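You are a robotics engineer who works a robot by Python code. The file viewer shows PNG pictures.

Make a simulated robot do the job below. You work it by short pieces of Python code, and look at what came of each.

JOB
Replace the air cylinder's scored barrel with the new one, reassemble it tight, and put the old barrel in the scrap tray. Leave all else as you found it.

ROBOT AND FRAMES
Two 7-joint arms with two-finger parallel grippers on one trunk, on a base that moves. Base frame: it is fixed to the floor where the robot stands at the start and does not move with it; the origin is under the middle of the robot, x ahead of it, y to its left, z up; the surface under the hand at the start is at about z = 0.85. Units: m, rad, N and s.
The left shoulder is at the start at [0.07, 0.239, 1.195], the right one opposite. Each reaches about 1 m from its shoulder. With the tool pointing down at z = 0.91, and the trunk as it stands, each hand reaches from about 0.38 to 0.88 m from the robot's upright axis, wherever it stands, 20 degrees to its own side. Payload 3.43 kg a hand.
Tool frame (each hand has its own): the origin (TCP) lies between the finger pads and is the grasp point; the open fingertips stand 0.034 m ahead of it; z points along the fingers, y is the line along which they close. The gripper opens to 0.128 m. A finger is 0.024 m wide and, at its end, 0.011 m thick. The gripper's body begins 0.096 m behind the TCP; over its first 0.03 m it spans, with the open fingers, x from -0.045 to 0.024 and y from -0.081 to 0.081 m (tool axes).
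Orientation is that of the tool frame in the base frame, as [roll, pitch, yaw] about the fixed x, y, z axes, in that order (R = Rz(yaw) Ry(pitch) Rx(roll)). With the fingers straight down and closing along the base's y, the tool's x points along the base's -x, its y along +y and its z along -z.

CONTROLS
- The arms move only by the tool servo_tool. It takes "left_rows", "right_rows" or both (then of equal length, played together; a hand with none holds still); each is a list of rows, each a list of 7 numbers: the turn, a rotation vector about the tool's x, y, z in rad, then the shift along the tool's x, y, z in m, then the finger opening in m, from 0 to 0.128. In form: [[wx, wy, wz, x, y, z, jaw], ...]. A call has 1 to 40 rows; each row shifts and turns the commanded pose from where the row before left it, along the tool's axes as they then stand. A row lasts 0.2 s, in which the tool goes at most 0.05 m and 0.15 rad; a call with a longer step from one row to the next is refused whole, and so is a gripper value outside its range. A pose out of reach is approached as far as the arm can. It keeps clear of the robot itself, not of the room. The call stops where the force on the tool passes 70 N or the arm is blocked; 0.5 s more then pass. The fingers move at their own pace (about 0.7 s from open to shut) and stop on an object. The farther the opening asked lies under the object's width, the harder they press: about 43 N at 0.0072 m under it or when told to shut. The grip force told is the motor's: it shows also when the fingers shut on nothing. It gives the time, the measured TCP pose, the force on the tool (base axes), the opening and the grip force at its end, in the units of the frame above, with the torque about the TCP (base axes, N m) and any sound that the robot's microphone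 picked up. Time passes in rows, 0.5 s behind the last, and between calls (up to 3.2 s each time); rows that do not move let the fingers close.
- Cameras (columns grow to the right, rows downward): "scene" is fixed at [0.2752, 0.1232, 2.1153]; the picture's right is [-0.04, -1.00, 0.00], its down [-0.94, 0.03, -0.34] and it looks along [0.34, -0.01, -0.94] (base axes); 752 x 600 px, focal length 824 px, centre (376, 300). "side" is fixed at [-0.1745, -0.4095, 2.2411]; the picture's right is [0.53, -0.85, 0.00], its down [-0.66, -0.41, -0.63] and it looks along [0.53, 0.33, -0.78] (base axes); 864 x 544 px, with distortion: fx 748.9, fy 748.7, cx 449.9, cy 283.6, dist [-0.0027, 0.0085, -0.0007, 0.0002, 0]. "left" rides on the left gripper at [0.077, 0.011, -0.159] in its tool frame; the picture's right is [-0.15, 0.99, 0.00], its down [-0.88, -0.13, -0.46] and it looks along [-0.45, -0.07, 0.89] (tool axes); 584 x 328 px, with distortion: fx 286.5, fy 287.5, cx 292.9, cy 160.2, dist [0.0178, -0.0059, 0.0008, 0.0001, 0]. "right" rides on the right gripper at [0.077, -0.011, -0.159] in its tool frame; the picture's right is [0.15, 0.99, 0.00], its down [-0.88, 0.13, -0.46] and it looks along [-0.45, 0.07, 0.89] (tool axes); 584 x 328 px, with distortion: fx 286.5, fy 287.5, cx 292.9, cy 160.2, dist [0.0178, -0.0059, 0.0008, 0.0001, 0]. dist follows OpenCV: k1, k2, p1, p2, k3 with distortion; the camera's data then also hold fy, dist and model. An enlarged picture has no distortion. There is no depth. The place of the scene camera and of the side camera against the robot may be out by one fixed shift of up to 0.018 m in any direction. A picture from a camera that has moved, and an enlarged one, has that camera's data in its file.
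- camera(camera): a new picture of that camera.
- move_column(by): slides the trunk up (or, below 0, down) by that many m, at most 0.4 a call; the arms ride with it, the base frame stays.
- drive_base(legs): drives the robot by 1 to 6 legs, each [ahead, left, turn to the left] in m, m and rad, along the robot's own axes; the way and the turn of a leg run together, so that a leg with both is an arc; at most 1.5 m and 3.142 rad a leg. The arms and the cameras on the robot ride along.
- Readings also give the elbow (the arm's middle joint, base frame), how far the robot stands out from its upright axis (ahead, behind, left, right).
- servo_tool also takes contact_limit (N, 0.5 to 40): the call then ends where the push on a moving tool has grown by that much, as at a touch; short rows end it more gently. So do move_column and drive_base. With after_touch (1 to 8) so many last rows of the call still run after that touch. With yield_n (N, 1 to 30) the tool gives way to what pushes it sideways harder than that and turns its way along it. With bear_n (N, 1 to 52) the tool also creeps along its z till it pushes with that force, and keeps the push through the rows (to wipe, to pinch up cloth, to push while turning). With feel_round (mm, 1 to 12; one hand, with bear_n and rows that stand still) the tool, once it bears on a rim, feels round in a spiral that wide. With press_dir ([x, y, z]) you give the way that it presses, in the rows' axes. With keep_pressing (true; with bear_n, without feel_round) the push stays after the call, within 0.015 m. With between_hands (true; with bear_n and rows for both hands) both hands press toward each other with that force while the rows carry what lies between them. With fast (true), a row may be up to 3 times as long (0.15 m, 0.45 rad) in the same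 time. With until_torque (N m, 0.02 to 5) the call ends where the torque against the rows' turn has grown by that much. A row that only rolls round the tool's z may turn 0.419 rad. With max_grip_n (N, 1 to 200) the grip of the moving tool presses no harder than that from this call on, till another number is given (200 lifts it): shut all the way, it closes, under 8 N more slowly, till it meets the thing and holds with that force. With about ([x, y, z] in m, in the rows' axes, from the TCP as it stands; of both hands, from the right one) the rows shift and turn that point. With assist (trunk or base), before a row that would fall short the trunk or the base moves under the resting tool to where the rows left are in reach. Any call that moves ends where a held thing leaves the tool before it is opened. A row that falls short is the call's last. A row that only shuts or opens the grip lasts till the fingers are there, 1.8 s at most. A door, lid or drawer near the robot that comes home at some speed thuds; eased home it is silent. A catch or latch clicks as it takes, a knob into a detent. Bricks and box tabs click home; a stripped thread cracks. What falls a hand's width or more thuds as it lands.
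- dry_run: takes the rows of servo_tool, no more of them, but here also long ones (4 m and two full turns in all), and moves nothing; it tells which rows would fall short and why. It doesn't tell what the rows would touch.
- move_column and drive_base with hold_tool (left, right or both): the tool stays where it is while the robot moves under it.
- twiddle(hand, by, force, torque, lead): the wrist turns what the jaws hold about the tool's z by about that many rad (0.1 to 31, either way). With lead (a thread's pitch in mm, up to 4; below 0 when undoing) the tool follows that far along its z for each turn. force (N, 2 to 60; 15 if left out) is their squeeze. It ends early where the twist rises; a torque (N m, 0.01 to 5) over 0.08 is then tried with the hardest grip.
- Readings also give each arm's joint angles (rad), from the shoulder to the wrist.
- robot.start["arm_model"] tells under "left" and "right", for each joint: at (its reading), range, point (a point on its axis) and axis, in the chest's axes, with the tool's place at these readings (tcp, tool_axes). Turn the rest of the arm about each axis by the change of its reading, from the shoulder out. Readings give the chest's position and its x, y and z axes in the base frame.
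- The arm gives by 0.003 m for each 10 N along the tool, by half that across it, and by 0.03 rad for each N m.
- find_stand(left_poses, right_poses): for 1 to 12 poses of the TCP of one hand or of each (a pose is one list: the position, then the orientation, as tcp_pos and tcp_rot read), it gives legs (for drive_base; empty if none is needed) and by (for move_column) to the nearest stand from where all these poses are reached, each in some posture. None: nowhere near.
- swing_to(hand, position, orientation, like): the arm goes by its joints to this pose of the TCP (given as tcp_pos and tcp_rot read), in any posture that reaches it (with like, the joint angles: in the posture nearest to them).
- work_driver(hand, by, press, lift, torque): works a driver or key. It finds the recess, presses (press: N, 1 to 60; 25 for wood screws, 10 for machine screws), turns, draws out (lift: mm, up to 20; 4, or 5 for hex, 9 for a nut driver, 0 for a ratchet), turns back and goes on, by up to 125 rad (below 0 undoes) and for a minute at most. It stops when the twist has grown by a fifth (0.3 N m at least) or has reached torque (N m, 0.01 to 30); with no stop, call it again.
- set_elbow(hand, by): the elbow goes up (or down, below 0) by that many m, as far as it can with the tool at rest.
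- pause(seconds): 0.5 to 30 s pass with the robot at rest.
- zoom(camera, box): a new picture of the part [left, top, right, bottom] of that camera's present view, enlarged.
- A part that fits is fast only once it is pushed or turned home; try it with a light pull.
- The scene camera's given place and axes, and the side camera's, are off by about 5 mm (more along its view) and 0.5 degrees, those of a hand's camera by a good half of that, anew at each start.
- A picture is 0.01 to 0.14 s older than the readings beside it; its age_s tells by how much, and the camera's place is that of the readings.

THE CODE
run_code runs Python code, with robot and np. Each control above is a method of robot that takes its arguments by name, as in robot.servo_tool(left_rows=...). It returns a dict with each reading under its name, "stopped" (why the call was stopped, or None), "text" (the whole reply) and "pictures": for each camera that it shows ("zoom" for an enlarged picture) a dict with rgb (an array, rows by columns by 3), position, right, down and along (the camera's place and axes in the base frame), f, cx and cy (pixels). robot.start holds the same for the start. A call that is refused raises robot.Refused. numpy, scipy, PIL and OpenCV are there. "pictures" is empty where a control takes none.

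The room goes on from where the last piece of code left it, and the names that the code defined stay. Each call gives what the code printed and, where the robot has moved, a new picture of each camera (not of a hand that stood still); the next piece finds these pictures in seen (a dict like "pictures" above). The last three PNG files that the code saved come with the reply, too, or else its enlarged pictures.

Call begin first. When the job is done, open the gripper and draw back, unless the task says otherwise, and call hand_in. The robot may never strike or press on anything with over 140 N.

Request:
begin()

```text
The code runs in /workdir/runs/start0.
time_s: 0.0
left_tcp_pos: [0.6255, 0.2939, 1.1121]
left_tcp_rot: [3.141, -0.003, -3.14]
left_contact_force: [-0.3, -0.5, 0.0]
left_wrist_torque: [0.0, 0.06, 0.01]
left_grip_width: 0.1282
left_grip_force: 0.1
left_joint angles: [1.616, 0.766, -1.213, 1.635, -1.511, 1.955, -2.255]
left_elbow: [0.3977, 0.5145, 1.2228]
right_tcp_pos: [0.49, -0.1829, 1.1351]
right_tcp_rot: [3.14, -0.002, 3.141]
right_contact_force: [0.0, 0.0, -0.1]
right_wrist_torque: [0.0, 0.02, -0.05]
right_grip_width: 0.1282
right_grip_force: 0.1
right_joint angles: [1.611, 0.667, -1.084, 2.07, -1.281, 1.998, -1.667]
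right_elbow: [0.4232, -0.4829, 1.2239]
trunk travel left (down, up): [-0.675, 0.265]
robot x, y, heading: [0.0009, 0.0012, 0.0]
stands out: [0.683, 0.299, 0.599, 0.563]
chest position: [0.0055, 0.0015, 1.1945]
chest axes: [[1.0, 0.0, -0.0043], [0.0, 1.0, -0.0003], [0.0043, 0.0003, 1.0]]
at 0 s; pictures: scene, right, left, side
```

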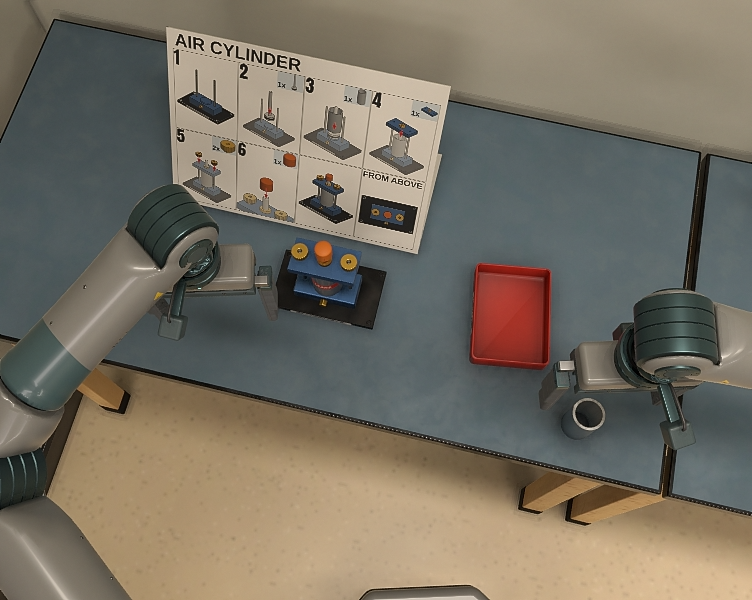

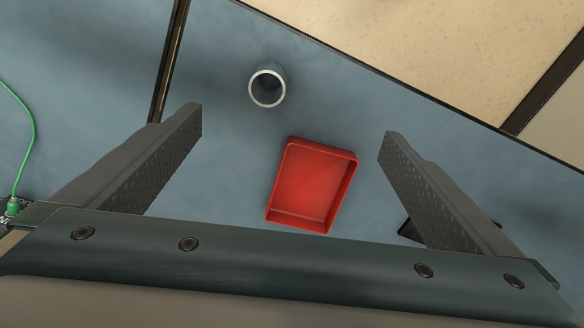

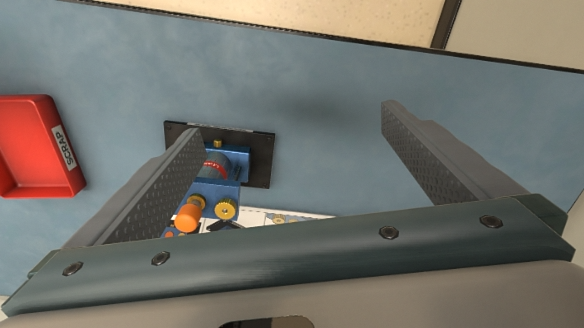

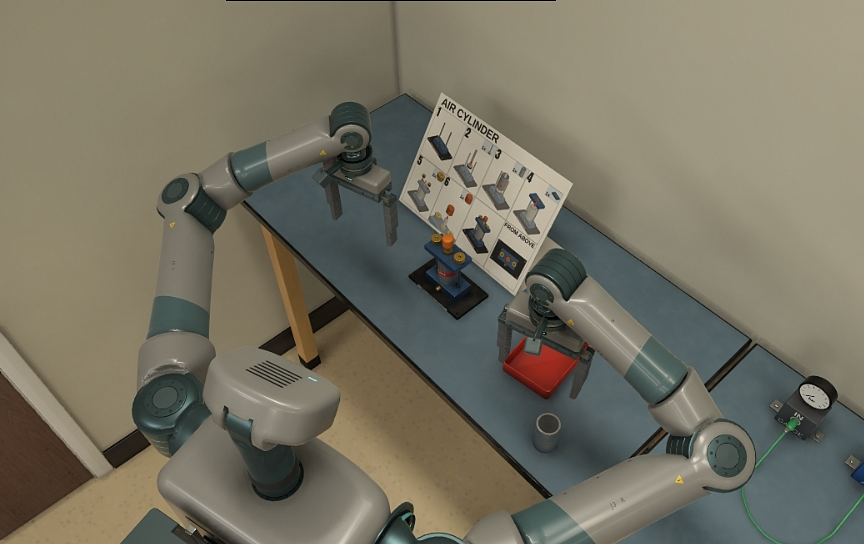

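```python
from PIL import Image
import cv2
def save(p,name):
    Image.fromarray(p['rgb']).save(name)
r=robot.zoom(camera='scene',box=[160,20,310,140]); save(r['pictures']['zoom'],'a.png')
r=robot.zoom(camera='scene',box=[295,60,455,190]); save(r['pictures']['zoom'],'b.png')
r=robot.zoom(camera='scene',box=[165,120,310,236]); save(r['pictures']['zoom'],'c.png')
print(r['text'])
print({k:v for k,v in r['pictures']['zoom'].items() if k!='rgb'})
print(robot.start.keys())
print(robot.start['arm_model'])
```

```text
5.17 times; it has an f, cx and cy of its own
{'position': array([0.2752, 0.1232, 2.1153]), 'right': array([-0.0354, -0.9994,  0.    ]), 'down': array([-0.9416,  0.0334, -0.3352]), 'along': array([ 0.335 , -0.0119, -0.9421]), 'f': 4263.3, 'cx': 1092.4, 'cy': 931.0, 'age_s': 0.039}
dict_keys(['stopped', 'text', 'time_s', 'left_tcp_pos', 'left_tcp_rot', 'left_contact_force', 'left_wrist_torque', 'left_grip_width', 'left_grip_force', 'left_joint angles', 'left_elbow', 'right_tcp_pos', 'right_tcp_rot', 'right_contact_force', 'right_wrist_torque', 'right_grip_width', 'right_grip_force', 'right_joint angles', 'right_elbow', 'trunk travel left (down, up)', 'robot x, y, heading', 'stands out', 'chest position', 'chest axes', 'pictures', 'arm_model'])
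{'left': {'at': [1.61705, 0.7669, -1.21283, 1.63607, -1.51093, 1.95564, -2.25462], 'range': [[-1.15192, 2.96706], [-0.40143, 2.56563], [-2.56563, 2.56563], [0.03491, 2.51327], [-2.86234, 2.86234], [-2.00713, 2.00713], [-3.00197, 3.00197]], 'point': [[0.0649, 0.1629, 0.0007], [0.0649, 0.2391, 0.0007], [0.1573, 0.3283, 0.0054], [0.3936, 0.5143, 0.0289], [0.4811, 0.4581, 0.0717], [0.6146, 0.2937, 0.1586], [0.615, 0.2937, 0.1036]], 'axis': [[0.0, -1.0, -0.0003], [-0.0505, -0.0003, 0.9987], [-0.7191, -0.6939, -0.0366], [0.2901, -0.252, -0.9232], [-0.5831, 0.7184, -0.3794], [0.7748, 0.6321, 0.006], [-0.0074, -0.0005, 1.0]], 'slides': [False, False, False, False, False, False, False], 'tcp': [0.6163, 0.2938, -0.0774], 'tool_axes': [[-1.0, -0.0005, -0.0074], [-0.0005, 1.0, 0.0005], [0.0074, 0.0005, -1.0]]}, 'right': {'at': [1.61111, 0.66672, -1.0835, 2.07083, -1.2816, 1.99823, -1.66696], 'range': [[-1.15192, 2.96706], [-0.40143, 2.56563], [-2.56563, 2.56563], [0.03491, 2.51327], [-2.86234, 2.86234], [-2.00713, 2.00713], [-3.00197, 3.00197]], 'point': [[0.0649, -0.1637, 0.0006], [0.0649, -0.2398, 0.0006], [0.1658, -0.3193, 0.0051], [0.4183, -0.4821, 0.0316], [0.4581, -0.3914, 0.085], [0.4774, -0.184, 0.1801], [0.4778, -0.184, 0.1251]], 'axis': [[0.0, -1.0, -0.0003], [0.0446, 0.0003, -0.999], [0.7851, -0.6184, 0.0349], [-0.3287, -0.3682, 0.8697], [0.0844, 0.9058, 0.4153], [-0.9953, 0.0961, -0.0075], [0.0076, 0.0002, -1.0]], 'slides': [False, False, False, False, False, False, False], 'tcp': [0.4792, -0.184, -0.0559], 'tool_axes': [[-1.0, 0.0001, -0.0076], [0.0001, 1.0, 0.0002], [0.0076, 0.0002, -1.0]]}}
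at 0 s; pictures: a.png, b.png, c.png
```

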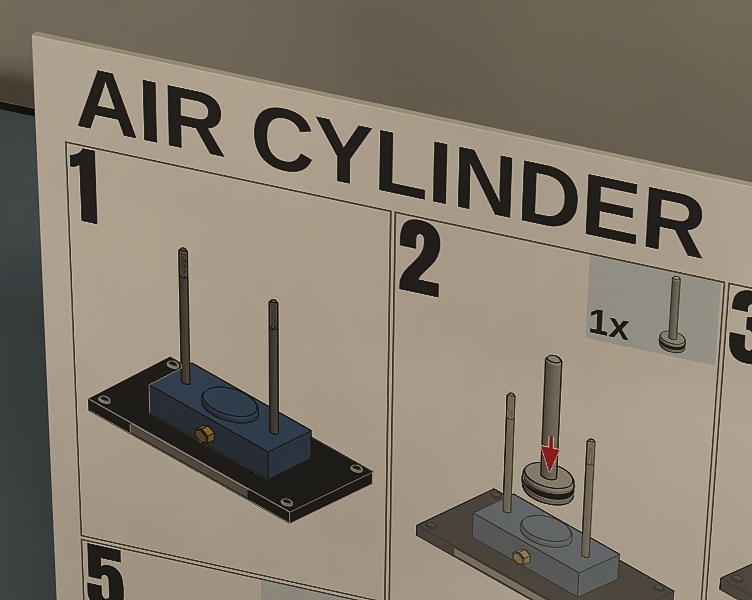

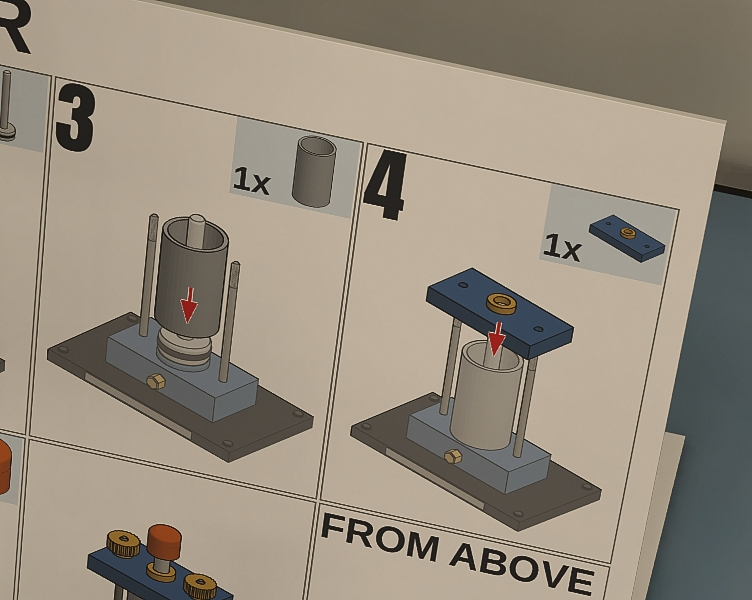

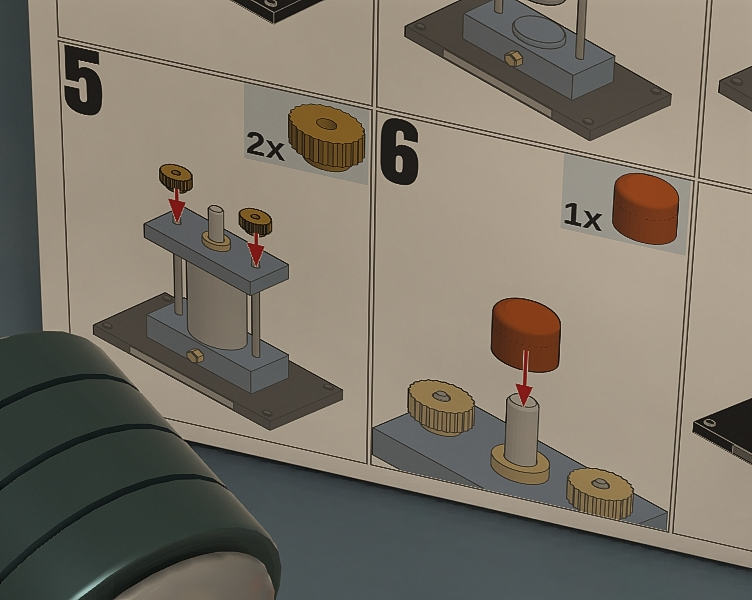

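```python
r=robot.zoom(camera='scene',box=[290,150,430,262]); save(r['pictures']['zoom'],'a.png')
r=robot.zoom(camera='scene',box=[266,226,396,330]); save(r['pictures']['zoom'],'b.png'); zs=r['pictures']['zoom']
r=robot.zoom(camera='side',box=[380,222,530,322]); save(r['pictures']['zoom'],'c.png'); zd=r['pictures']['zoom']
```

```text
at 0 s; pictures: a.png, b.png, c.png
```

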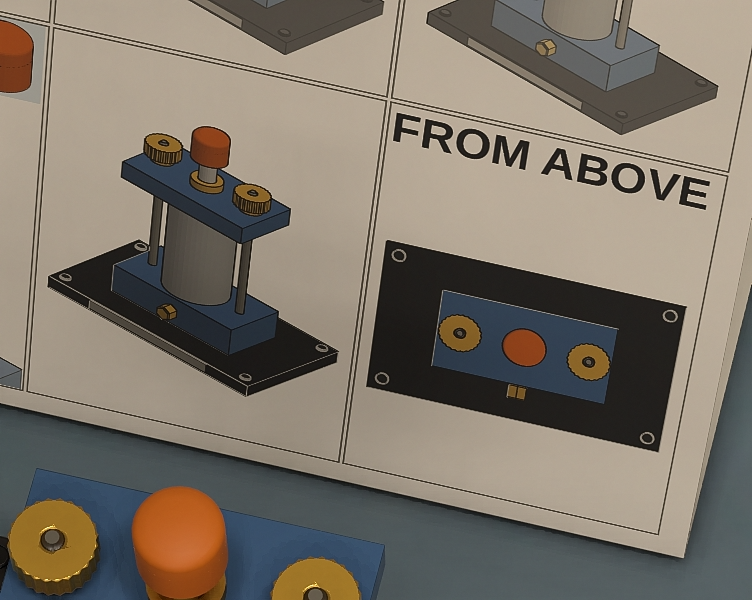

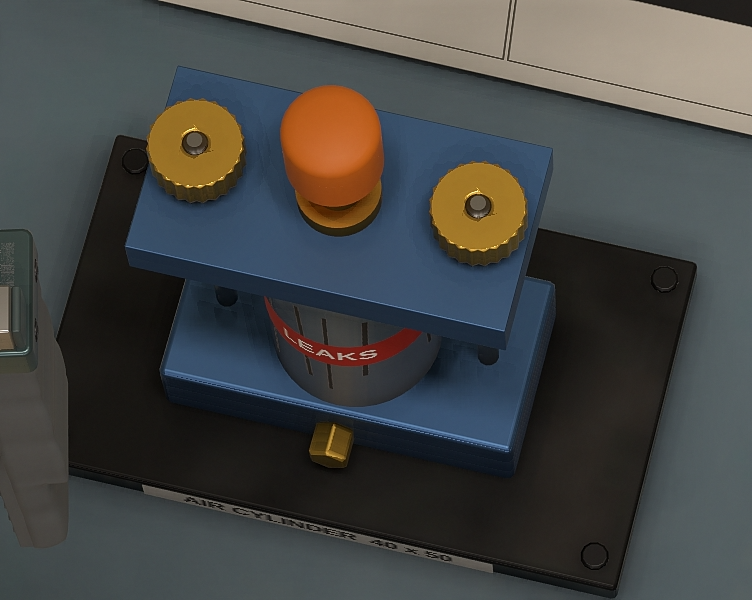

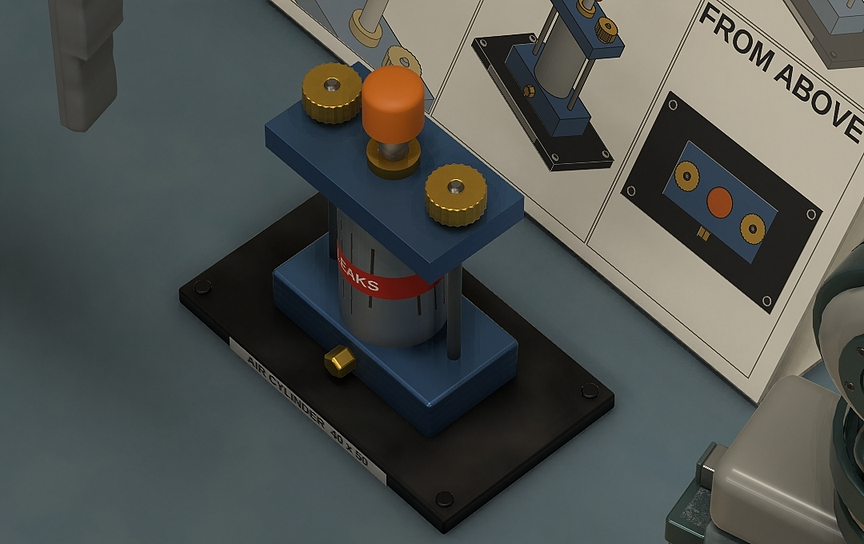

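```python
from scipy.spatial.transform import Rotation as Rot
np.set_printoptions(precision=4,suppress=True,linewidth=150)
def ray(p,u,v):
    f=p['f']; fy=p.get('fy',f)
    if 'dist' in p and p['dist'] is not None:
        K=np.array([[f,0,p['cx']],[0,fy,p['cy']],[0,0,1]])
        x,y=cv2.undistortPoints(np.array([[[u,v]]],float),K,np.array(p['dist'],float))[0,0]
    else: x=(u-p['cx'])/f; y=(v-p['cy'])/fy
    d=np.array(p['along'])+x*np.array(p['right'])+y*np.array(p['down'])
    return np.array(p['position']),d/np.linalg.norm(d)
def onz(p,u,v,z):
    o,d=ray(p,u,v); return o+d*(z-o[2])/d[2]
def tri(*obs):
    A=np.zeros((3,3));b=np.zeros(3);R=[]
    for p,u,v in obs:
        o,d=ray(p,u,v);M=np.eye(3)-np.outer(d,d);A+=M;b+=M@o;R.append((o,M))
    x=np.linalg.solve(A,b)
    return x,[round(float(np.linalg.norm(M@(x-o))),4) for o,M in R]
def proj(p,X):
    X=np.array(X,float)-np.array(p['position'])
    c=np.array([X@p['right'],X@p['down'],X@p['along']])
    f=p['f']; fy=p.get('fy',f)
    if 'dist' in p and p['dist'] is not None:
        K=np.array([[f,0,p['cx']],[0,fy,p['cy']],[0,0,1]])
        return cv2.projectPoints(c[None],np.zeros(3),np.zeros(3),K,np.array(p['dist'],float))[0][0,0]
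    return np.array([p['cx']+f*c[0]/c[2],p['cy']+fy*c[1]/c[2]])
for n,a,b in [('nutL',(195,141),(331,85)),('nutR',(479,204),(456,186)),('cap',(331,128),(393,88)),
  ('plFL',(126,247),(265,125)),('plFR',(505,332),(429,263)),('plBR',(552,148),(523,197)),
  ('baseFR',(511,449),(430,405)),('baseFL',(162,371),(273,272)),('blkFR',(616,588),(445,524)),('blkBR',(696,263),(614,394)),('screwFR',(595,554),(445,498)),('screwBR',(665,278),(590,390))]:
    print(n,tri((zs,*a),(zd,*b)))
S=robot.start['pictures']
print(tri((S['scene'],588,414),(S['side'],548,424),(S['right'],267,88)))
print({k:v for k,v in S['left'].items() if k!='rgb'})
```

```text
nutL (array([0.7583, 0.2133, 1.004 ]), [0.0082, 0.0082])
nutR (array([0.739 , 0.1417, 1.0032]), [0.0083, 0.0083])
cap (array([0.7487, 0.1773, 1.0319]), [0.0082, 0.0082])
plFL (array([0.7359, 0.2319, 0.9898]), [0.0086, 0.0086])
plFR (array([0.7096, 0.1362, 0.9886]), [0.0083, 0.0083])
plBR (array([0.7609, 0.1229, 0.9861]), [0.0083, 0.0083])
baseFR (array([0.7117, 0.1368, 0.8934]), [0.0085, 0.0085])
baseFL (array([0.7373, 0.2317, 0.8942]), [0.0085, 0.0085])
blkFR (array([0.6793, 0.1093, 0.8668]), [0.0084, 0.0084])
blkBR (array([0.775 , 0.0834, 0.8672]), [0.0088, 0.0088])
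screwFR (array([0.6881, 0.1148, 0.871 ]), [0.0085, 0.0085])
screwBR (array([0.7698, 0.0924, 0.8697]), [0.0088, 0.0088])
(array([ 0.5084, -0.2032,  0.9371]), [0.0109, 0.0095, 0.0134])
{'position': array([0.5478, 0.3064, 1.271 ]), 'right': array([ 0.1459,  0.9893, -0.0006]), 'down': array([ 0.8811, -0.1297,  0.4547]), 'along': array([ 0.4498, -0.0669, -0.8906]), 'f': 286.5, 'cx': 292.9, 'cy': 160.2, 'fy': 287.5, 'dist': array([ 0.0178, -0.0059,  0.0008,  0.0001,  0.    ]), 'model': 'radial', 'age_s': 0.023}
at 0 s; pictures: none, as the robot has not moved
```

```python
for n,a,b in [('cardTL',(167,27),(442,93)),('cardTR',(451,86),(573,182)),('cardBR',(417,253),(515,294))]:
    print(n,tri((S['scene'],*a),(S['side'],*b)))
for uv in [(0,337),(662,494),(700,152),(54,19),(476,264),(551,268),(548,368),(471,362)]:
    print(uv,onz(S['scene'],*uv,0.85))
last=robot.start
def upd(r):
    global last
    last=r; return r
def pose(h,r=None):
    r=r or last
    return np.array(r[h+'_tcp_pos']),Rot.from_euler('xyz',r[h+'_tcp_rot']).as_matrix()
def Rdown(yaw):
    # yaw 0: fingers close along base y, camera on the robot's side
    return Rot.from_euler('z',yaw).as_matrix()@np.diag([-1.,1,-1])
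def yaw_of(R):
    return np.arctan2(-R[0,1],R[1,1])
JAW={'left':0.128,'right':0.128}
def mkrows(p0,R0,p1,R1,jaw,step=0.03,astep=0.12,nmin=1):
    rv=Rot.from_matrix(R0.T@R1).as_rotvec()
    n=max(nmin,int(np.ceil(np.linalg.norm(p1-p0)/step)),int(np.ceil(np.linalg.norm(rv)/astep)))
    rows=[];R=R0.copy()
    for i in range(n):
        rows.append([*(rv/n),*(R.T@(p1-p0)/n),jaw]); R=R@Rot.from_rotvec(rv/n).as_matrix()
    return [[float(x) for x in r] for r in rows]
def show(r,h):
    p,R=pose(h,r)
    print(h,'t',r['time_s'],'p',p,'yaw %.3f'%yaw_of(R),'z',R[:,2],'F',r[h+'_contact_force'],'T',r[h+'_wrist_torque'],'w',r[h+'_grip_width'],'g',r[h+'_grip_force'],'STOP:' if r['stopped'] else '',r['stopped'] or '')
    for l in r['text'].split('\n'):
        if any(k in l.lower() for k in ['sound','click','thud','short','crack']): print('   ',l)
def servo(h,rows,quiet=False,**kw):
    r=upd(robot.servo_tool(**{h+'_rows':rows},**kw)); JAW[h]=rows[-1][6]
    if not quiet: show(r,h)
    return r
def go(h,p=None,R=None,jaw=None,step=0.03,astep=0.12,quiet=False,**kw):
    p0,R0=pose(h)
    p=p0 if p is None else np.array(p,float)
    if R is None: R=R0
    elif np.isscalar(R): R=Rdown(R)
    jaw=JAW[h] if jaw is None else jaw
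    rows=mkrows(p0,R0,p,R,jaw,step,astep)
    for i in range(0,len(rows),40):
        r=servo(h,rows[i:i+40],quiet,**kw)
        if r['stopped']: break
    return r
def grip(h,jaw,n=1,**kw):
    return servo(h,[[0,0,0,0,0,0,jaw]]*n,**kw)
def cam(c):
    return robot.camera(camera=c)['pictures'][c]
def zoom(c,box,name=None):
    p=robot.zoom(camera=c,box=[int(b) for b in box])['pictures']['zoom']
    if name: save(p,name)
    return p
def zoom_at(c,X,w,name=None):
    p=cam(c); H,W=p['rgb'].shape[:2]; u,v=proj(p,X); h=w*H/W
    l=np.clip(u-w/2,0,W-w); t=np.clip(v-h/2,0,H-h)
    return zoom(c,[l,t,l+w,t+h],name)
```

```text
cardTL (array([1.0702, 0.3948, 1.1207]), [0.0096, 0.0096])
cardTR (array([ 0.9516, -0.0111,  1.1263]), [0.0094, 0.0094])
cardBR (array([0.8064, 0.0316, 0.8688]), [0.0097, 0.0097])
(0, 337) [0.6835 0.7122 0.85  ]
(662, 494) [ 0.4005 -0.3116  0.85  ]
(700, 152) [ 0.9785 -0.4661  0.85  ]
(54, 19) [1.2991 0.6844 0.85  ]
(476, 264) [ 0.7825 -0.0605  0.85  ]
(551, 268) [ 0.771  -0.1838  0.85  ]
(548, 368) [ 0.6013 -0.1609  0.85  ]
(471, 362) [ 0.6154 -0.0398  0.85  ]
at 0 s; pictures: none, as the robot has not moved
```

```python
C=np.array([0.745,0.18,0]); Y0=-0.268
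go('left',[0.745,0.18,1.11],Y0)
v1=zoom_at('left',[0.745,0.18,0.99],200,'a.png')
print(last['left_joint angles'])
```

```text
left t 1.9 p [0.7461 0.1796 1.1099] yaw -0.270 z [-0.0033 -0.0007 -1.    ] F [-0.4, -0.2, -0.1] T [-0.02, 0.0, -0.01] w 0.1282 g 0.1  
[1.77, 0.387, -1.513, 1.084, -1.466, 1.772, -2.698]
at 2 s; pictures: scene, left, side, a.png
```

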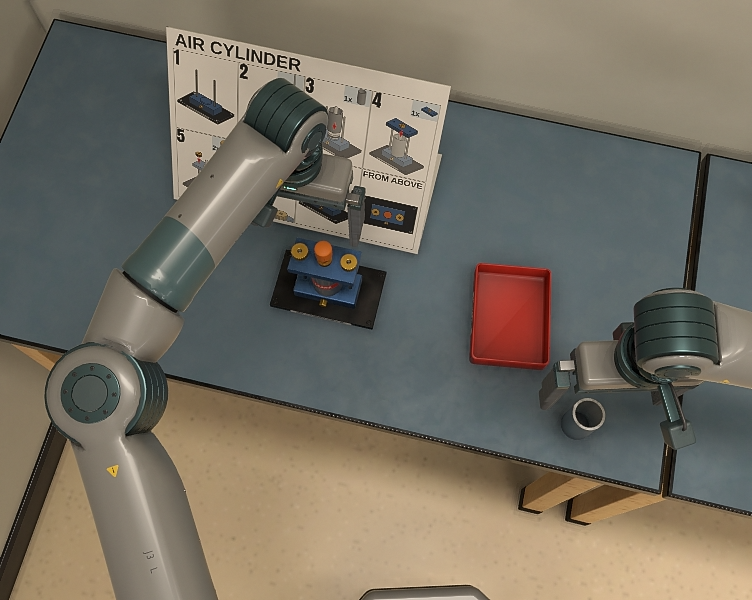

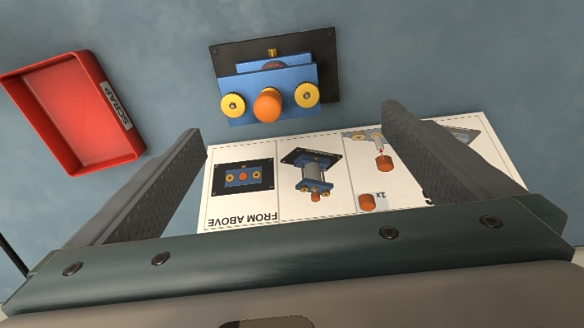

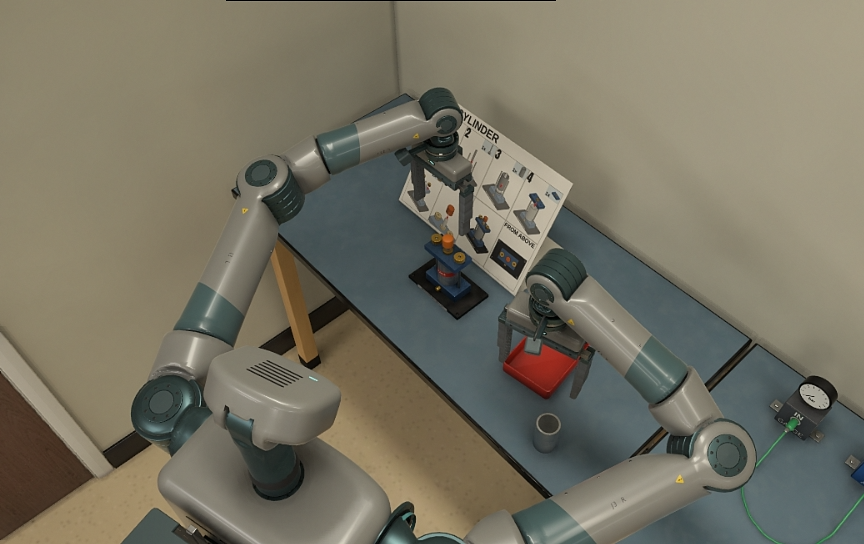

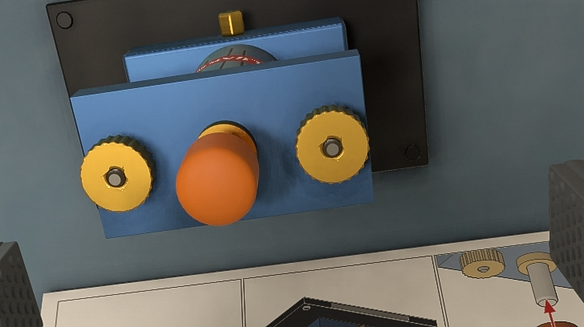

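```python
views=[]
def view(name=None,X=[0.745,0.18,0.99],w=170,h='left'):
    p=zoom_at(h,X,w,name); p['tool']=pose(h); views.append(p); return p
view('v0.png')
for i,(yaw,pos) in enumerate([(0.5,[0.745,0.18,1.085]),(1.303,[0.745,0.18,1.085]),(2.1,[0.745,0.18,1.085]),(2.87,[0.745,0.18,1.085]),(2.87,[0.70,0.19,1.085]),(1.303,[0.735,0.14,1.13])]):
    go('left',pos,yaw); view('v%d.png'%(i+1))
    print(last['left_joint angles'])
ims=[v['rgb'] for v in views]
print(ims[0].shape)
Image.fromarray(np.vstack([np.hstack(ims[0:2]),np.hstack(ims[2:4])])).save('a.png')
Image.fromarray(np.vstack([np.hstack(ims[4:6]),np.hstack([ims[6],ims[6]*0])])).save('b.png')
```

```text
left t 5.0 p [0.7437 0.1803 1.0838] yaw 0.501 z [ 0.0061 -0.0008 -1.    ] F [0.0, 0.2, 0.7] T [0.02, 0.01, 0.02] w 0.1282 g 0.2  
[1.744, 0.41, -1.534, 1.141, -1.475, 1.726, -1.899]
left t 6.9 p [0.7447 0.1798 1.0868] yaw 1.299 z [-0.0036  0.0041 -1.    ] F [-0.2, 0.7, -0.1] T [-0.03, -0.02, 0.01] w 0.1282 g 0.1  
[1.768, 0.401, -1.578, 1.122, -1.442, 1.714, -1.115]
left t 8.8 p [0.7458 0.1809 1.0852] yaw 2.105 z [ 0.0025 -0.0031 -1.    ] F [0.1, -0.2, -0.5] T [-0.01, 0.03, -0.03] w 0.1282 g 0.0  
[1.775, 0.407, -1.595, 1.126, -1.428, 1.695, -0.311]
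left t 10.8 p [0.7425 0.1799 1.0852] yaw 2.872 z [-0.0021 -0.     -1.    ] F [0.4, -0.7, 0.1] T [-0.01, 0.0, -0.03] w 0.1282 g 0.0  
[1.798, 0.407, -1.644, 1.134, -1.391, 1.672, 0.459]
left t 11.9 p [0.7018 0.1891 1.0865] yaw 2.871 z [ 0.0033  0.0007 -1.    ] F [0.0, 0.5, -0.4] T [0.01, 0.02, -0.01] w 0.1282 g 0.1  
[1.812, 0.51, -1.634, 1.358, -1.384, 1.663, 0.581]
left t 15.3 p [0.7331 0.14   1.1277] yaw 1.304 z [-0.003  -0.0012 -1.    ] F [1.4, 0.0, -0.1] T [0.0, 0.01, 0.0] w 0.1282 g 0.1  
[1.806, 0.339, -1.529, 1.105, -1.422, 1.773, -1.051]
(327, 584, 3)
at 15 s; pictures: scene, left, side, v6.png, a.png, b.png
```

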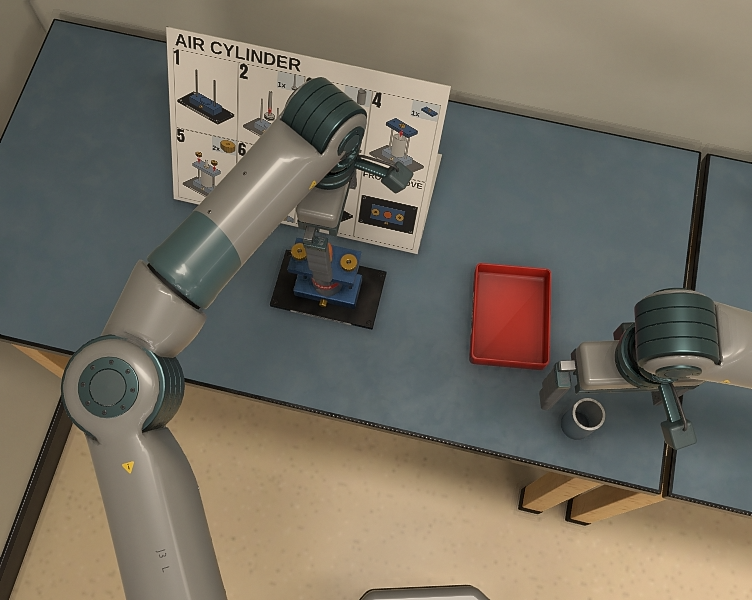

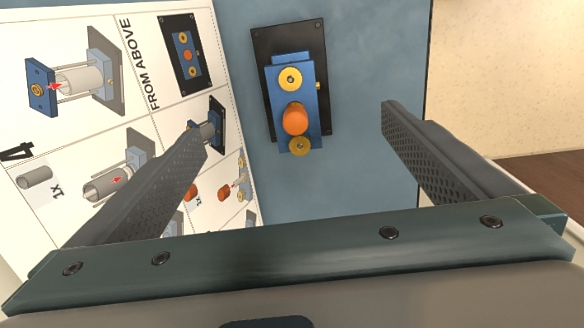

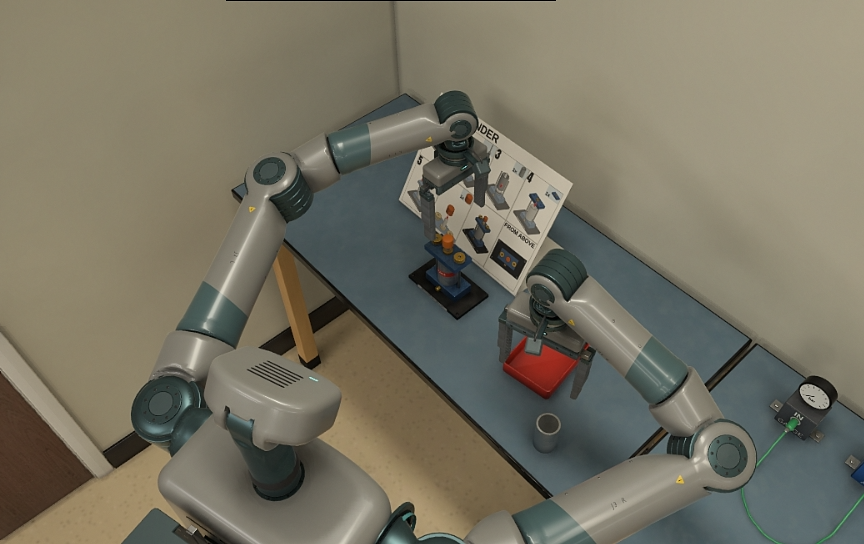

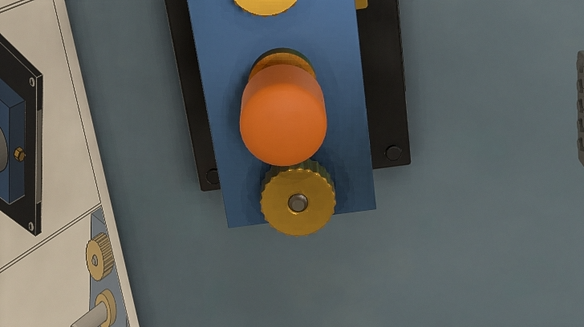

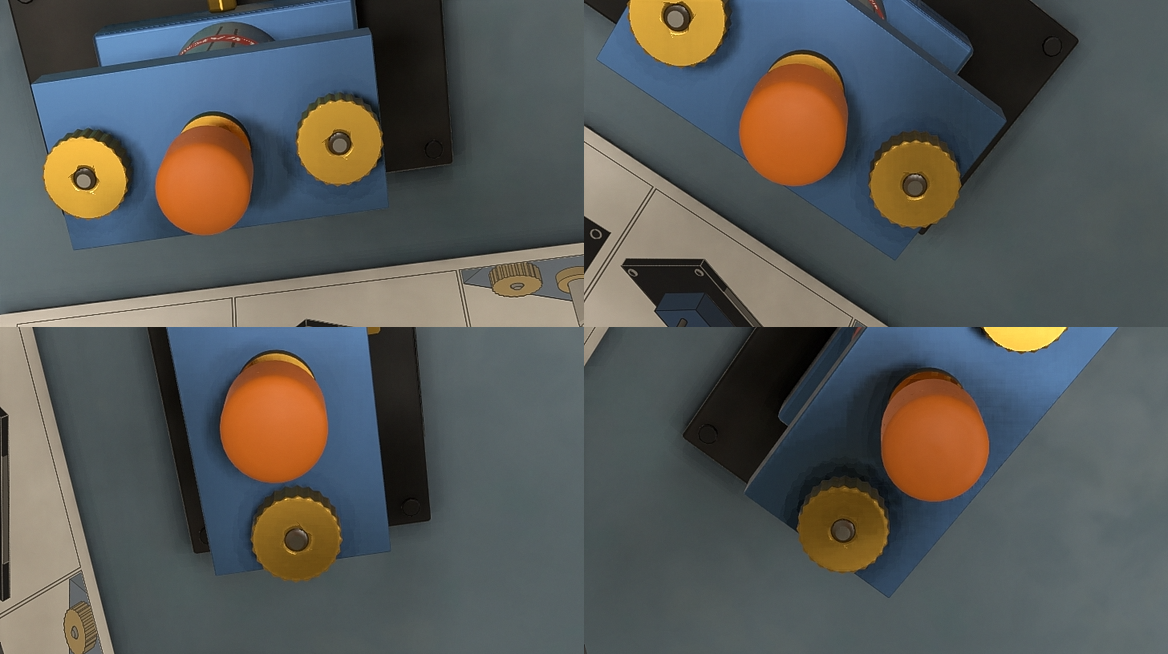

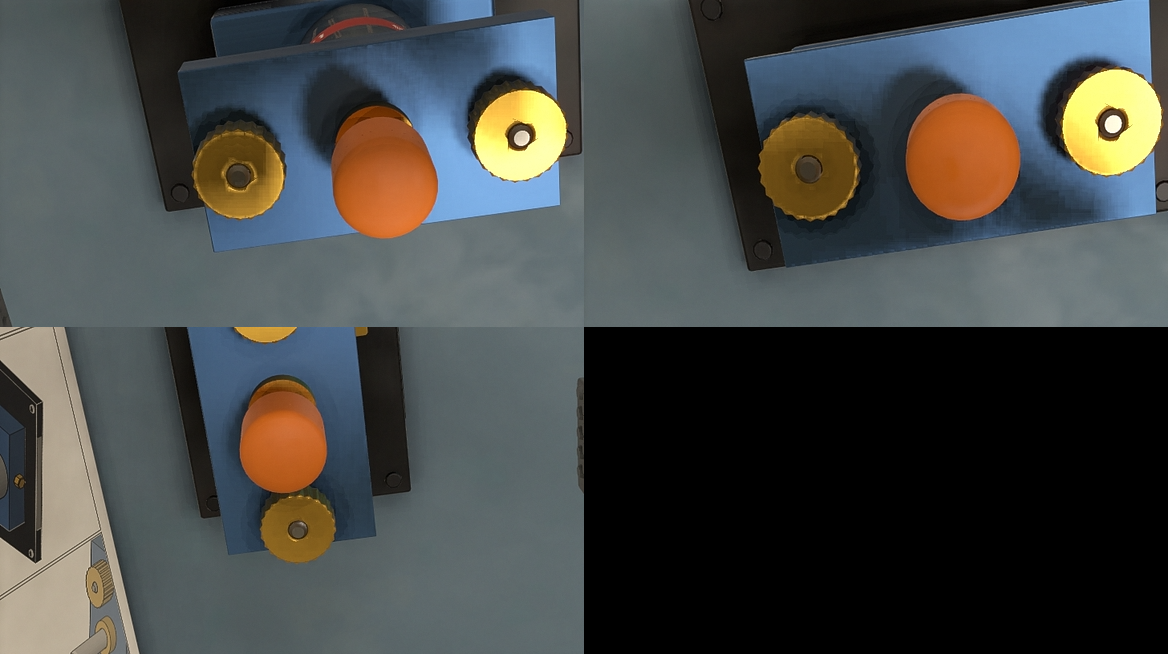

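```python
from scipy.optimize import least_squares
obs={0:dict(sR=(85,179),sL=(340,144),FR=(33,83),FL=(371,35),BR=(73,249),BL=(387,207),kBL=(433,149)),
1:dict(sR=(92,18),sL=(330,185),BR=(14,59),BL=(311,260),FL=(421,121),kFL=(468,46)),
2:dict(sL=(296,212),BL=(216,248),FL=(390,224),kFL=(411,180)),
3:dict(sL=(259,204),BL=(162,165),FL=(305,270),kBL=(124,107)),
4:dict(sL=(239,176),sR=(521,138),BL=(179,72),BR=(554,17),FL=(214,251),FR=(559,205),kFL=(180,193)),
5:dict(sL=(224,168),sR=(529,124),BL=(161,59),FL=(202,267),FR=(572,214),kFL=(178,250),kBL=(127,8)),
6:dict(sL=(298,203),BL=(229,227),FL=(375,209),kFL=(393,152))}
names=sorted({k for o in obs.values() for k in o})
for v in views:
    p,R=v['tool']; print(R.T@(v['position']-p),R.T@v['along'],R.T@v['right'])
def corr(v,m,d=np.zeros(6),tool=None):
    p,R=v['tool']
    pc=R.T@(v['position']-p); A=R.T@np.array([v['right'],v['down'],v['along']]).T
    if tool is not None: p,R=tool
    p=p+d[:3]; R=Rot.from_rotvec(d[3:]).as_matrix()@R
    A=R@Rot.from_rotvec(m[3:]).as_matrix()@A
    q=dict(v); q['position']=p+R@(pc+m[:3]); q['right'],q['down'],q['along']=A.T
    return q
X0={n:tri(*[(views[i],*obs[i][n]) for i in obs if n in obs[i]]) for n in names}
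for n in names: print(n,X0[n])
def res(x):
    m=x[:6]; D=x[6:6+6*7].reshape(7,6); X=dict(zip(names,x[48:].reshape(-1,3)))
    r=[*(m[:3]/0.003),*(m[3:]/0.005),*(D[:,:3]/0.0007).ravel(),*(D[:,3:]/0.002).ravel()]
    for i in obs:
        q=corr(views[i],m,D[i])
        for n,uv in obs[i].items(): r+=list((proj(q,X[n])-uv)/1.0)
    return np.array(r)
s=least_squares(res,np.r_[np.zeros(48),np.array([X0[n][0] for n in names]).ravel()],x_scale=0.001)
M=s.x[:6]; print('mount',M); print(s.x[6:48].reshape(7,6)); P=dict(zip(names,s.x[48:].reshape(-1,3)))
cov=np.linalg.inv(s.jac.T@s.jac); sd=np.sqrt(np.diag(cov)); print(sd[:6],sd[48:51])
for n in names: print(n,P[n])
print(np.abs(s.fun[48:]).max(),s.cost)
```

```text
[ 0.0782  0.012  -0.1601] [-0.4507 -0.0677  0.8901] [-0.1454  0.9894  0.0017]
[ 0.0783  0.0096 -0.1589] [-0.4501 -0.0665  0.8906] [-0.1458  0.9893  0.0002]
[ 0.0772  0.0116 -0.1577] [-0.4525 -0.0677  0.8892] [-0.1481  0.989  -0.0001]
[ 0.0772  0.0124 -0.1597] [-0.4508 -0.0662  0.8902] [-0.147   0.9891 -0.0008]
[ 0.0759  0.0138 -0.1603] [-0.4512 -0.0665  0.8899] [-0.1458  0.9893  0.0001]
[ 0.0751  0.0121 -0.1581] [-0.4484 -0.0662  0.8915] [-0.1442  0.9895  0.001 ]
[ 0.0781  0.0108 -0.1589] [-0.4503 -0.0689  0.8902] [-0.147   0.9891  0.0021]
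BL (array([0.7778, 0.2001, 0.9686]), [0.0026, 0.0023, 0.0012, 0.0005, 0.0019, 0.0025, 0.0008])
BR (array([0.7484, 0.1013, 0.9694]), [0.0012, 0.0017, 0.0012])
FL (array([0.7271, 0.2145, 0.9688]), [0.0027, 0.0028, 0.0013, 0.0007, 0.002, 0.0024, 0.0012])
FR (array([0.6976, 0.1166, 0.9663]), [0.0014, 0.0013, 0.0026])
kBL (array([0.8022, 0.2241, 0.8433]), [0.0024, 0.0006, 0.0019])
kFL (array([0.7189, 0.2451, 0.8518]), [0.0027, 0.0007, 0.0021, 0.0025, 0.0007])
sL (array([0.7489, 0.1948, 0.9844]), [0.0024, 0.0028, 0.0013, 0.0009, 0.0022, 0.0026, 0.0009])
sR (array([0.7273, 0.1215, 0.9846]), [0.0017, 0.0024, 0.0016, 0.0029])
mount [-0.0031  0.0013 -0.      0.0001  0.0001  0.0001]
[[ 0.0005 -0.0011 -0.0001 -0.0009 -0.0004  0.0009]
 [-0.0002  0.0007  0.0009  0.0004  0.0002 -0.0008]
 [-0.0006 -0.0002 -0.     -0.0009  0.0007  0.0002]
 [-0.      0.0001  0.0001  0.0004 -0.      0.0003]
 [ 0.0011  0.0008 -0.0007  0.0003 -0.001  -0.0004]
 [-0.0004 -0.0004 -0.0002 -0.0001  0.0004 -0.0003]
 [-0.0002  0.0001  0.      0.0007  0.0002  0.    ]]
[0.0012 0.0006 0.003  0.0016 0.0032 0.0047] [0.0007 0.0006 0.0051]
BL [0.7755 0.1993 0.979 ]
BR [0.7487 0.1047 0.9792]
FL [0.7266 0.2132 0.9792]
FR [0.6995 0.1185 0.9785]
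kBL [0.7981 0.2209 0.8642]
kFL [0.7183 0.2435 0.8637]
sL [0.7477 0.1942 0.9943]
sR [0.7276 0.1238 0.9955]
1.3015554410048367 14.325816228919809
at 15 s; pictures: none, as the robot has not moved
```

```python
A0=np.array([[-0.1459,0.9893,0.0],[-0.881,-0.130,-0.455],[-0.450,-0.0665,0.8905]]).T
def tool_from_cam(v):
    A=np.array([v['right'],v['down'],v['along']]).T
    R=Rot.from_matrix(A@np.linalg.inv(A0)).as_matrix()
    return v['position']-R@np.array([0.077,0.011,-0.159]),R
for v in views:
    p,R=tool_from_cam(v); print(p,'%.4f'%yaw_of(R),R[:,2],'|',v['tool'][0],'%.4f'%yaw_of(v['tool'][1]),v['tool'][1][:,2])
r=robot.camera(camera='left'); print(r['text']); print(tool_from_cam(r['pictures']['left'])[0])
for i in range(3):
    r=upd(robot.pause(seconds=0.5)); show(r,'left'); print(tool_from_cam(cam('left'))[0], r['left_joint angles'])
for i in range(3):
    r=grip('left',0.128); print(tool_from_cam(cam('left'))[0], r['left_joint angles'])
print(r['text'])
```

```text
[0.7452 0.1806 1.1111] -0.2690 [-0.0032 -0.0026 -1.    ] | [0.7461 0.1796 1.1099] -0.2696 [-0.0033 -0.0007 -1.    ]
[0.7432 0.1785 1.0837] 0.5007 [ 0.0061 -0.0009 -1.    ] | [0.7437 0.1803 1.0838] 0.5006 [ 0.0061 -0.0008 -1.    ]
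[0.7443 0.1801 1.0857] 1.2965 [-0.0026  0.0068 -1.    ] | [0.7447 0.1798 1.0868] 1.2986 [-0.0036  0.0041 -1.    ]
[0.7446 0.1801 1.086 ] 2.1036 [ 0.0015 -0.0027 -1.    ] | [0.7458 0.1809 1.0852] 2.1046 [ 0.0025 -0.0031 -1.    ]
[0.7405 0.1776 1.0867] 2.8718 [-0.0033  0.0005 -1.    ] | [0.7425 0.1799 1.0852] 2.8716 [-0.0021 -0.     -1.    ]
[0.7    0.1884 1.0854] 2.8724 [ 0.0055  0.0008 -1.    ] | [0.7018 0.1891 1.0865] 2.8706 [ 0.0033  0.0007 -1.    ]
[0.7334 0.1388 1.1277] 1.3026 [-0.0009 -0.0015 -1.    ] | [0.7331 0.14   1.1277] 1.3036 [-0.003  -0.0012 -1.    ]
taken
[0.7334 0.1388 1.1277]
left t 15.8 p [0.7334 0.14   1.1275] yaw 1.304 z [-0.0011 -0.0018 -1.    ] F [0.6, -0.7, -0.2] T [0.02, -0.02, -0.03] w 0.1282 g 0.0  
[0.7336 0.1388 1.1275] [1.806, 0.337, -1.529, 1.105, -1.424, 1.772, -1.051]
left t 16.3 p [0.7334 0.14   1.1274] yaw 1.304 z [-0.0011 -0.0018 -1.    ] F [-0.3, 0.0, 0.1] T [0.01, 0.03, -0.01] w 0.1282 g 0.0  
[0.7336 0.1388 1.1274] [1.806, 0.337, -1.529, 1.105, -1.424, 1.772, -1.051]
left t 16.8 p [0.7334 0.14   1.1275] yaw 1.304 z [-0.0011 -0.0018 -1.    ] F [0.8, 0.0, 0.1] T [0.0, 0.01, 0.02] w 0.1282 g 0.0  
[0.7336 0.1388 1.1274] [1.806, 0.337, -1.529, 1.105, -1.424, 1.772, -1.051]
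left t 17.1 p [0.7334 0.1401 1.1275] yaw 1.304 z [-0.0011 -0.0018 -1.    ] F [-0.5, -0.1, -0.3] T [-0.02, 0.05, 0.02] w 0.1282 g 0.0  
[0.7336 0.1389 1.1274] [1.806, 0.337, -1.529, 1.105, -1.424, 1.772, -1.051]
left t 17.4 p [0.7334 0.1401 1.1275] yaw 1.304 z [-0.0011 -0.0018 -1.    ] F [0.3, 0.4, 0.3] T [0.01, 0.03, -0.03] w 0.1282 g 0.1  
[0.7336 0.1389 1.1274] [1.806, 0.337, -1.529, 1.105, -1.424, 1.772, -1.051]
left t 17.7 p [0.7334 0.1401 1.1275] yaw 1.304 z [-0.0011 -0.0018 -1.    ] F [0.1, 0.0, 0.2] T [0.01, -0.01, -0.04] w 0.1282 g 0.0  
[0.7336 0.1389 1.1274] [1.806, 0.337, -1.529, 1.105, -1.424, 1.772, -1.051]
time_s: 17.7
left_tcp_pos: [0.7334, 0.1401, 1.1275]
left_tcp_rot: [3.141, -0.002, -1.838]
left_contact_force: [0.1, 0.0, 0.2]
left_mean force: [-0.08, 0.17, 0.26]
left_wrist_torque: [0.01, -0.01, -0.04]
left_grip_width: 0.1282
left_grip_force: 0.0
left_joint angles: [1.806, 0.337, -1.529, 1.105, -1.424, 1.772, -1.051]
left_elbow: [0.4737, 0.351, 1.2943]
right_tcp_pos: [0.4888, -0.1842, 1.134]
right_tcp_rot: [3.14, -0.002, 3.141]
right_contact_force: [-0.6, -0.4, -0.9]
right_mean force: [-0.23, -0.54, 0.07]
right_wrist_torque: [0.02, -0.01, 0.01]
right_grip_width: 0.1282
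right_grip_force: 0.1
right_joint angles: [1.611, 0.667, -1.084, 2.072, -1.281, 1.998, -1.665]
right_elbow: [0.4256, -0.4819, 1.2267]
left joints allow a turn about the tool's z of: [1.92, -4.189]
trunk travel left (down, up): [-0.675, 0.265]
robot x, y, heading: [0.0009, 0.0012, 0.0]
stands out: [0.816, 0.299, 0.426, 0.564]
chest position: [0.0053, -0.0008, 1.1945]
chest axes: [[1.0, 0.0, -0.0047], [0.0, 1.0, 0.0004], [0.0047, -0.0004, 1.0]]
at 18 s; pictures: scene, side
```

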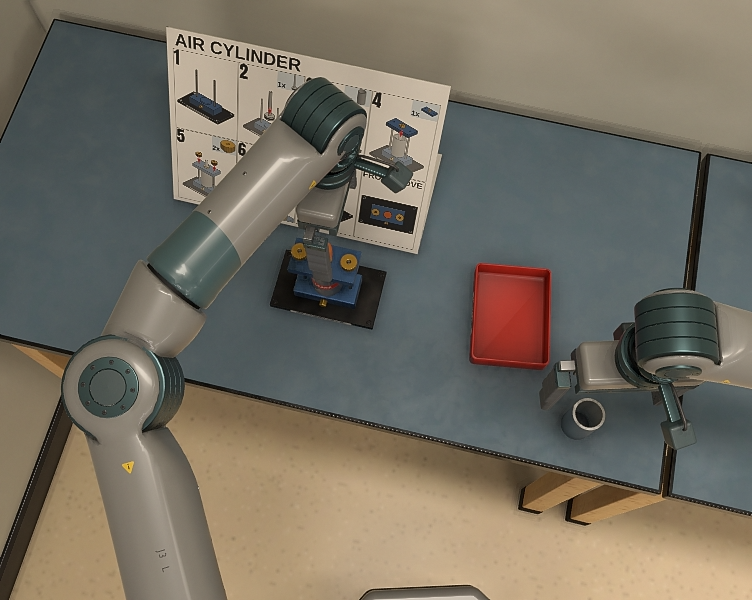

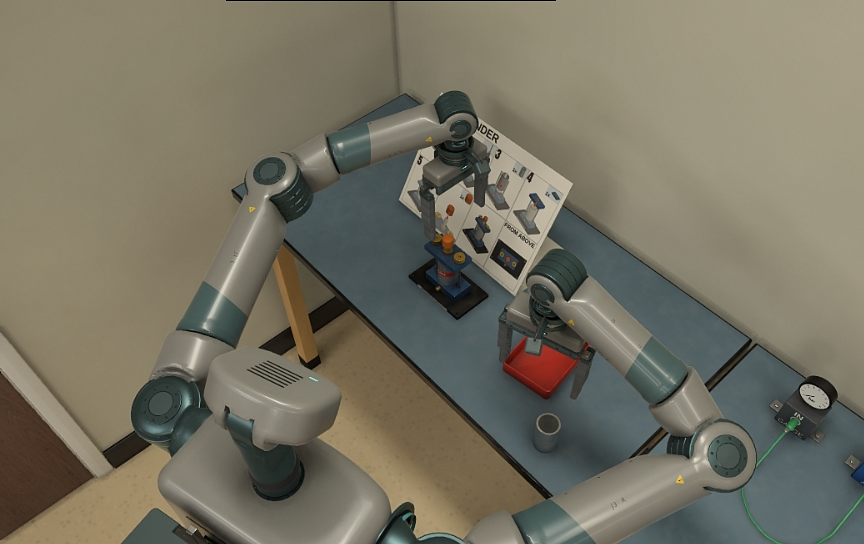

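```python
ref=zoom('left',[200,50,400,162])
g0=cv2.cvtColor(ref['rgb'],cv2.COLOR_RGB2GRAY).astype(np.float32)
Ps=[];Rs=[]
for i in range(10):
    d=np.array([[0.01,0,0],[0,0.01,0],[0,0,-0.01],[-0.01,0,0],[0,-0.01,0]][i%5])
    w=0.3*(i>=5)
    servo('left',[[0,0,0,*d,0.128],[0,0,w,0,0,0,0.128]],quiet=True)
    r=servo('left',[[0,0,-w,0,0,0,0.128],[0,0,0,*(-d),0.128]],quiet=True)
    z=zoom('left',[200,50,400,162]); g=cv2.cvtColor(z['rgb'],cv2.COLOR_RGB2GRAY).astype(np.float32)
    sh,_=cv2.phaseCorrelate(g0[:,100:420],g[:,100:420])
    p,R=pose('left'); Ps.append(p);Rs.append(R)
    print(p,'%.4f'%yaw_of(R),R[:,2],'img shift mm',np.array(sh)*0.32/z['f']*1000)
print(np.mean(Ps,0),np.std(Ps,0),Rot.from_matrix(Rs).mean().as_matrix())
```

```text
[0.7352 0.1399 1.1269] 1.3036 [-0.0011 -0.0018 -1.    ] img shift mm [ 0.6439 -0.8681]
[0.7345 0.14   1.1278] 1.3036 [-0.003  -0.0012 -1.    ] img shift mm [0.022  0.2237]
[0.7344 0.1421 1.1275] 1.3036 [-0.0011 -0.0018 -1.    ] img shift mm [-1.2236 -2.2896]
[0.7347 0.1402 1.1272] 1.3036 [-0.0008 -0.0008 -1.    ] img shift mm [-0.4799 -2.154 ]
[0.7342 0.1406 1.1274] 1.3036 [-0.0011 -0.0018 -1.    ] img shift mm [-0.2931 -1.0777]
[0.7312 0.1421 1.128 ] 1.2996 [-0.0008 -0.0008 -1.    ] img shift mm [-2.744  -1.6531]
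[0.7313 0.1394 1.1281] 1.3006 [ 0.0011  0.0018 -1.    ] img shift mm [-1.9736 -0.7193]
[0.7336 0.1399 1.1281] 1.3046 [-0.0013  0.0014 -1.    ] img shift mm [-0.6163 -0.8061]
[0.7352 0.1394 1.1281] 1.3026 [-0.0022  0.0017 -1.    ] img shift mm [-0.035  -1.1868]
[0.7351 0.1414 1.1279] 1.2996 [-0.0006  0.0002 -1.    ] img shift mm [-0.0081 -1.7981]
[0.7339 0.1405 1.1277] [0.0014 0.001  0.0004] [[-0.2651 -0.9642 -0.0011]
 [-0.9642  0.2651 -0.0003]
 [ 0.0006  0.001  -1.    ]]
at 37 s; pictures: scene, side, 071_zoom.png, 074_zoom.png, 077_zoom.png
```

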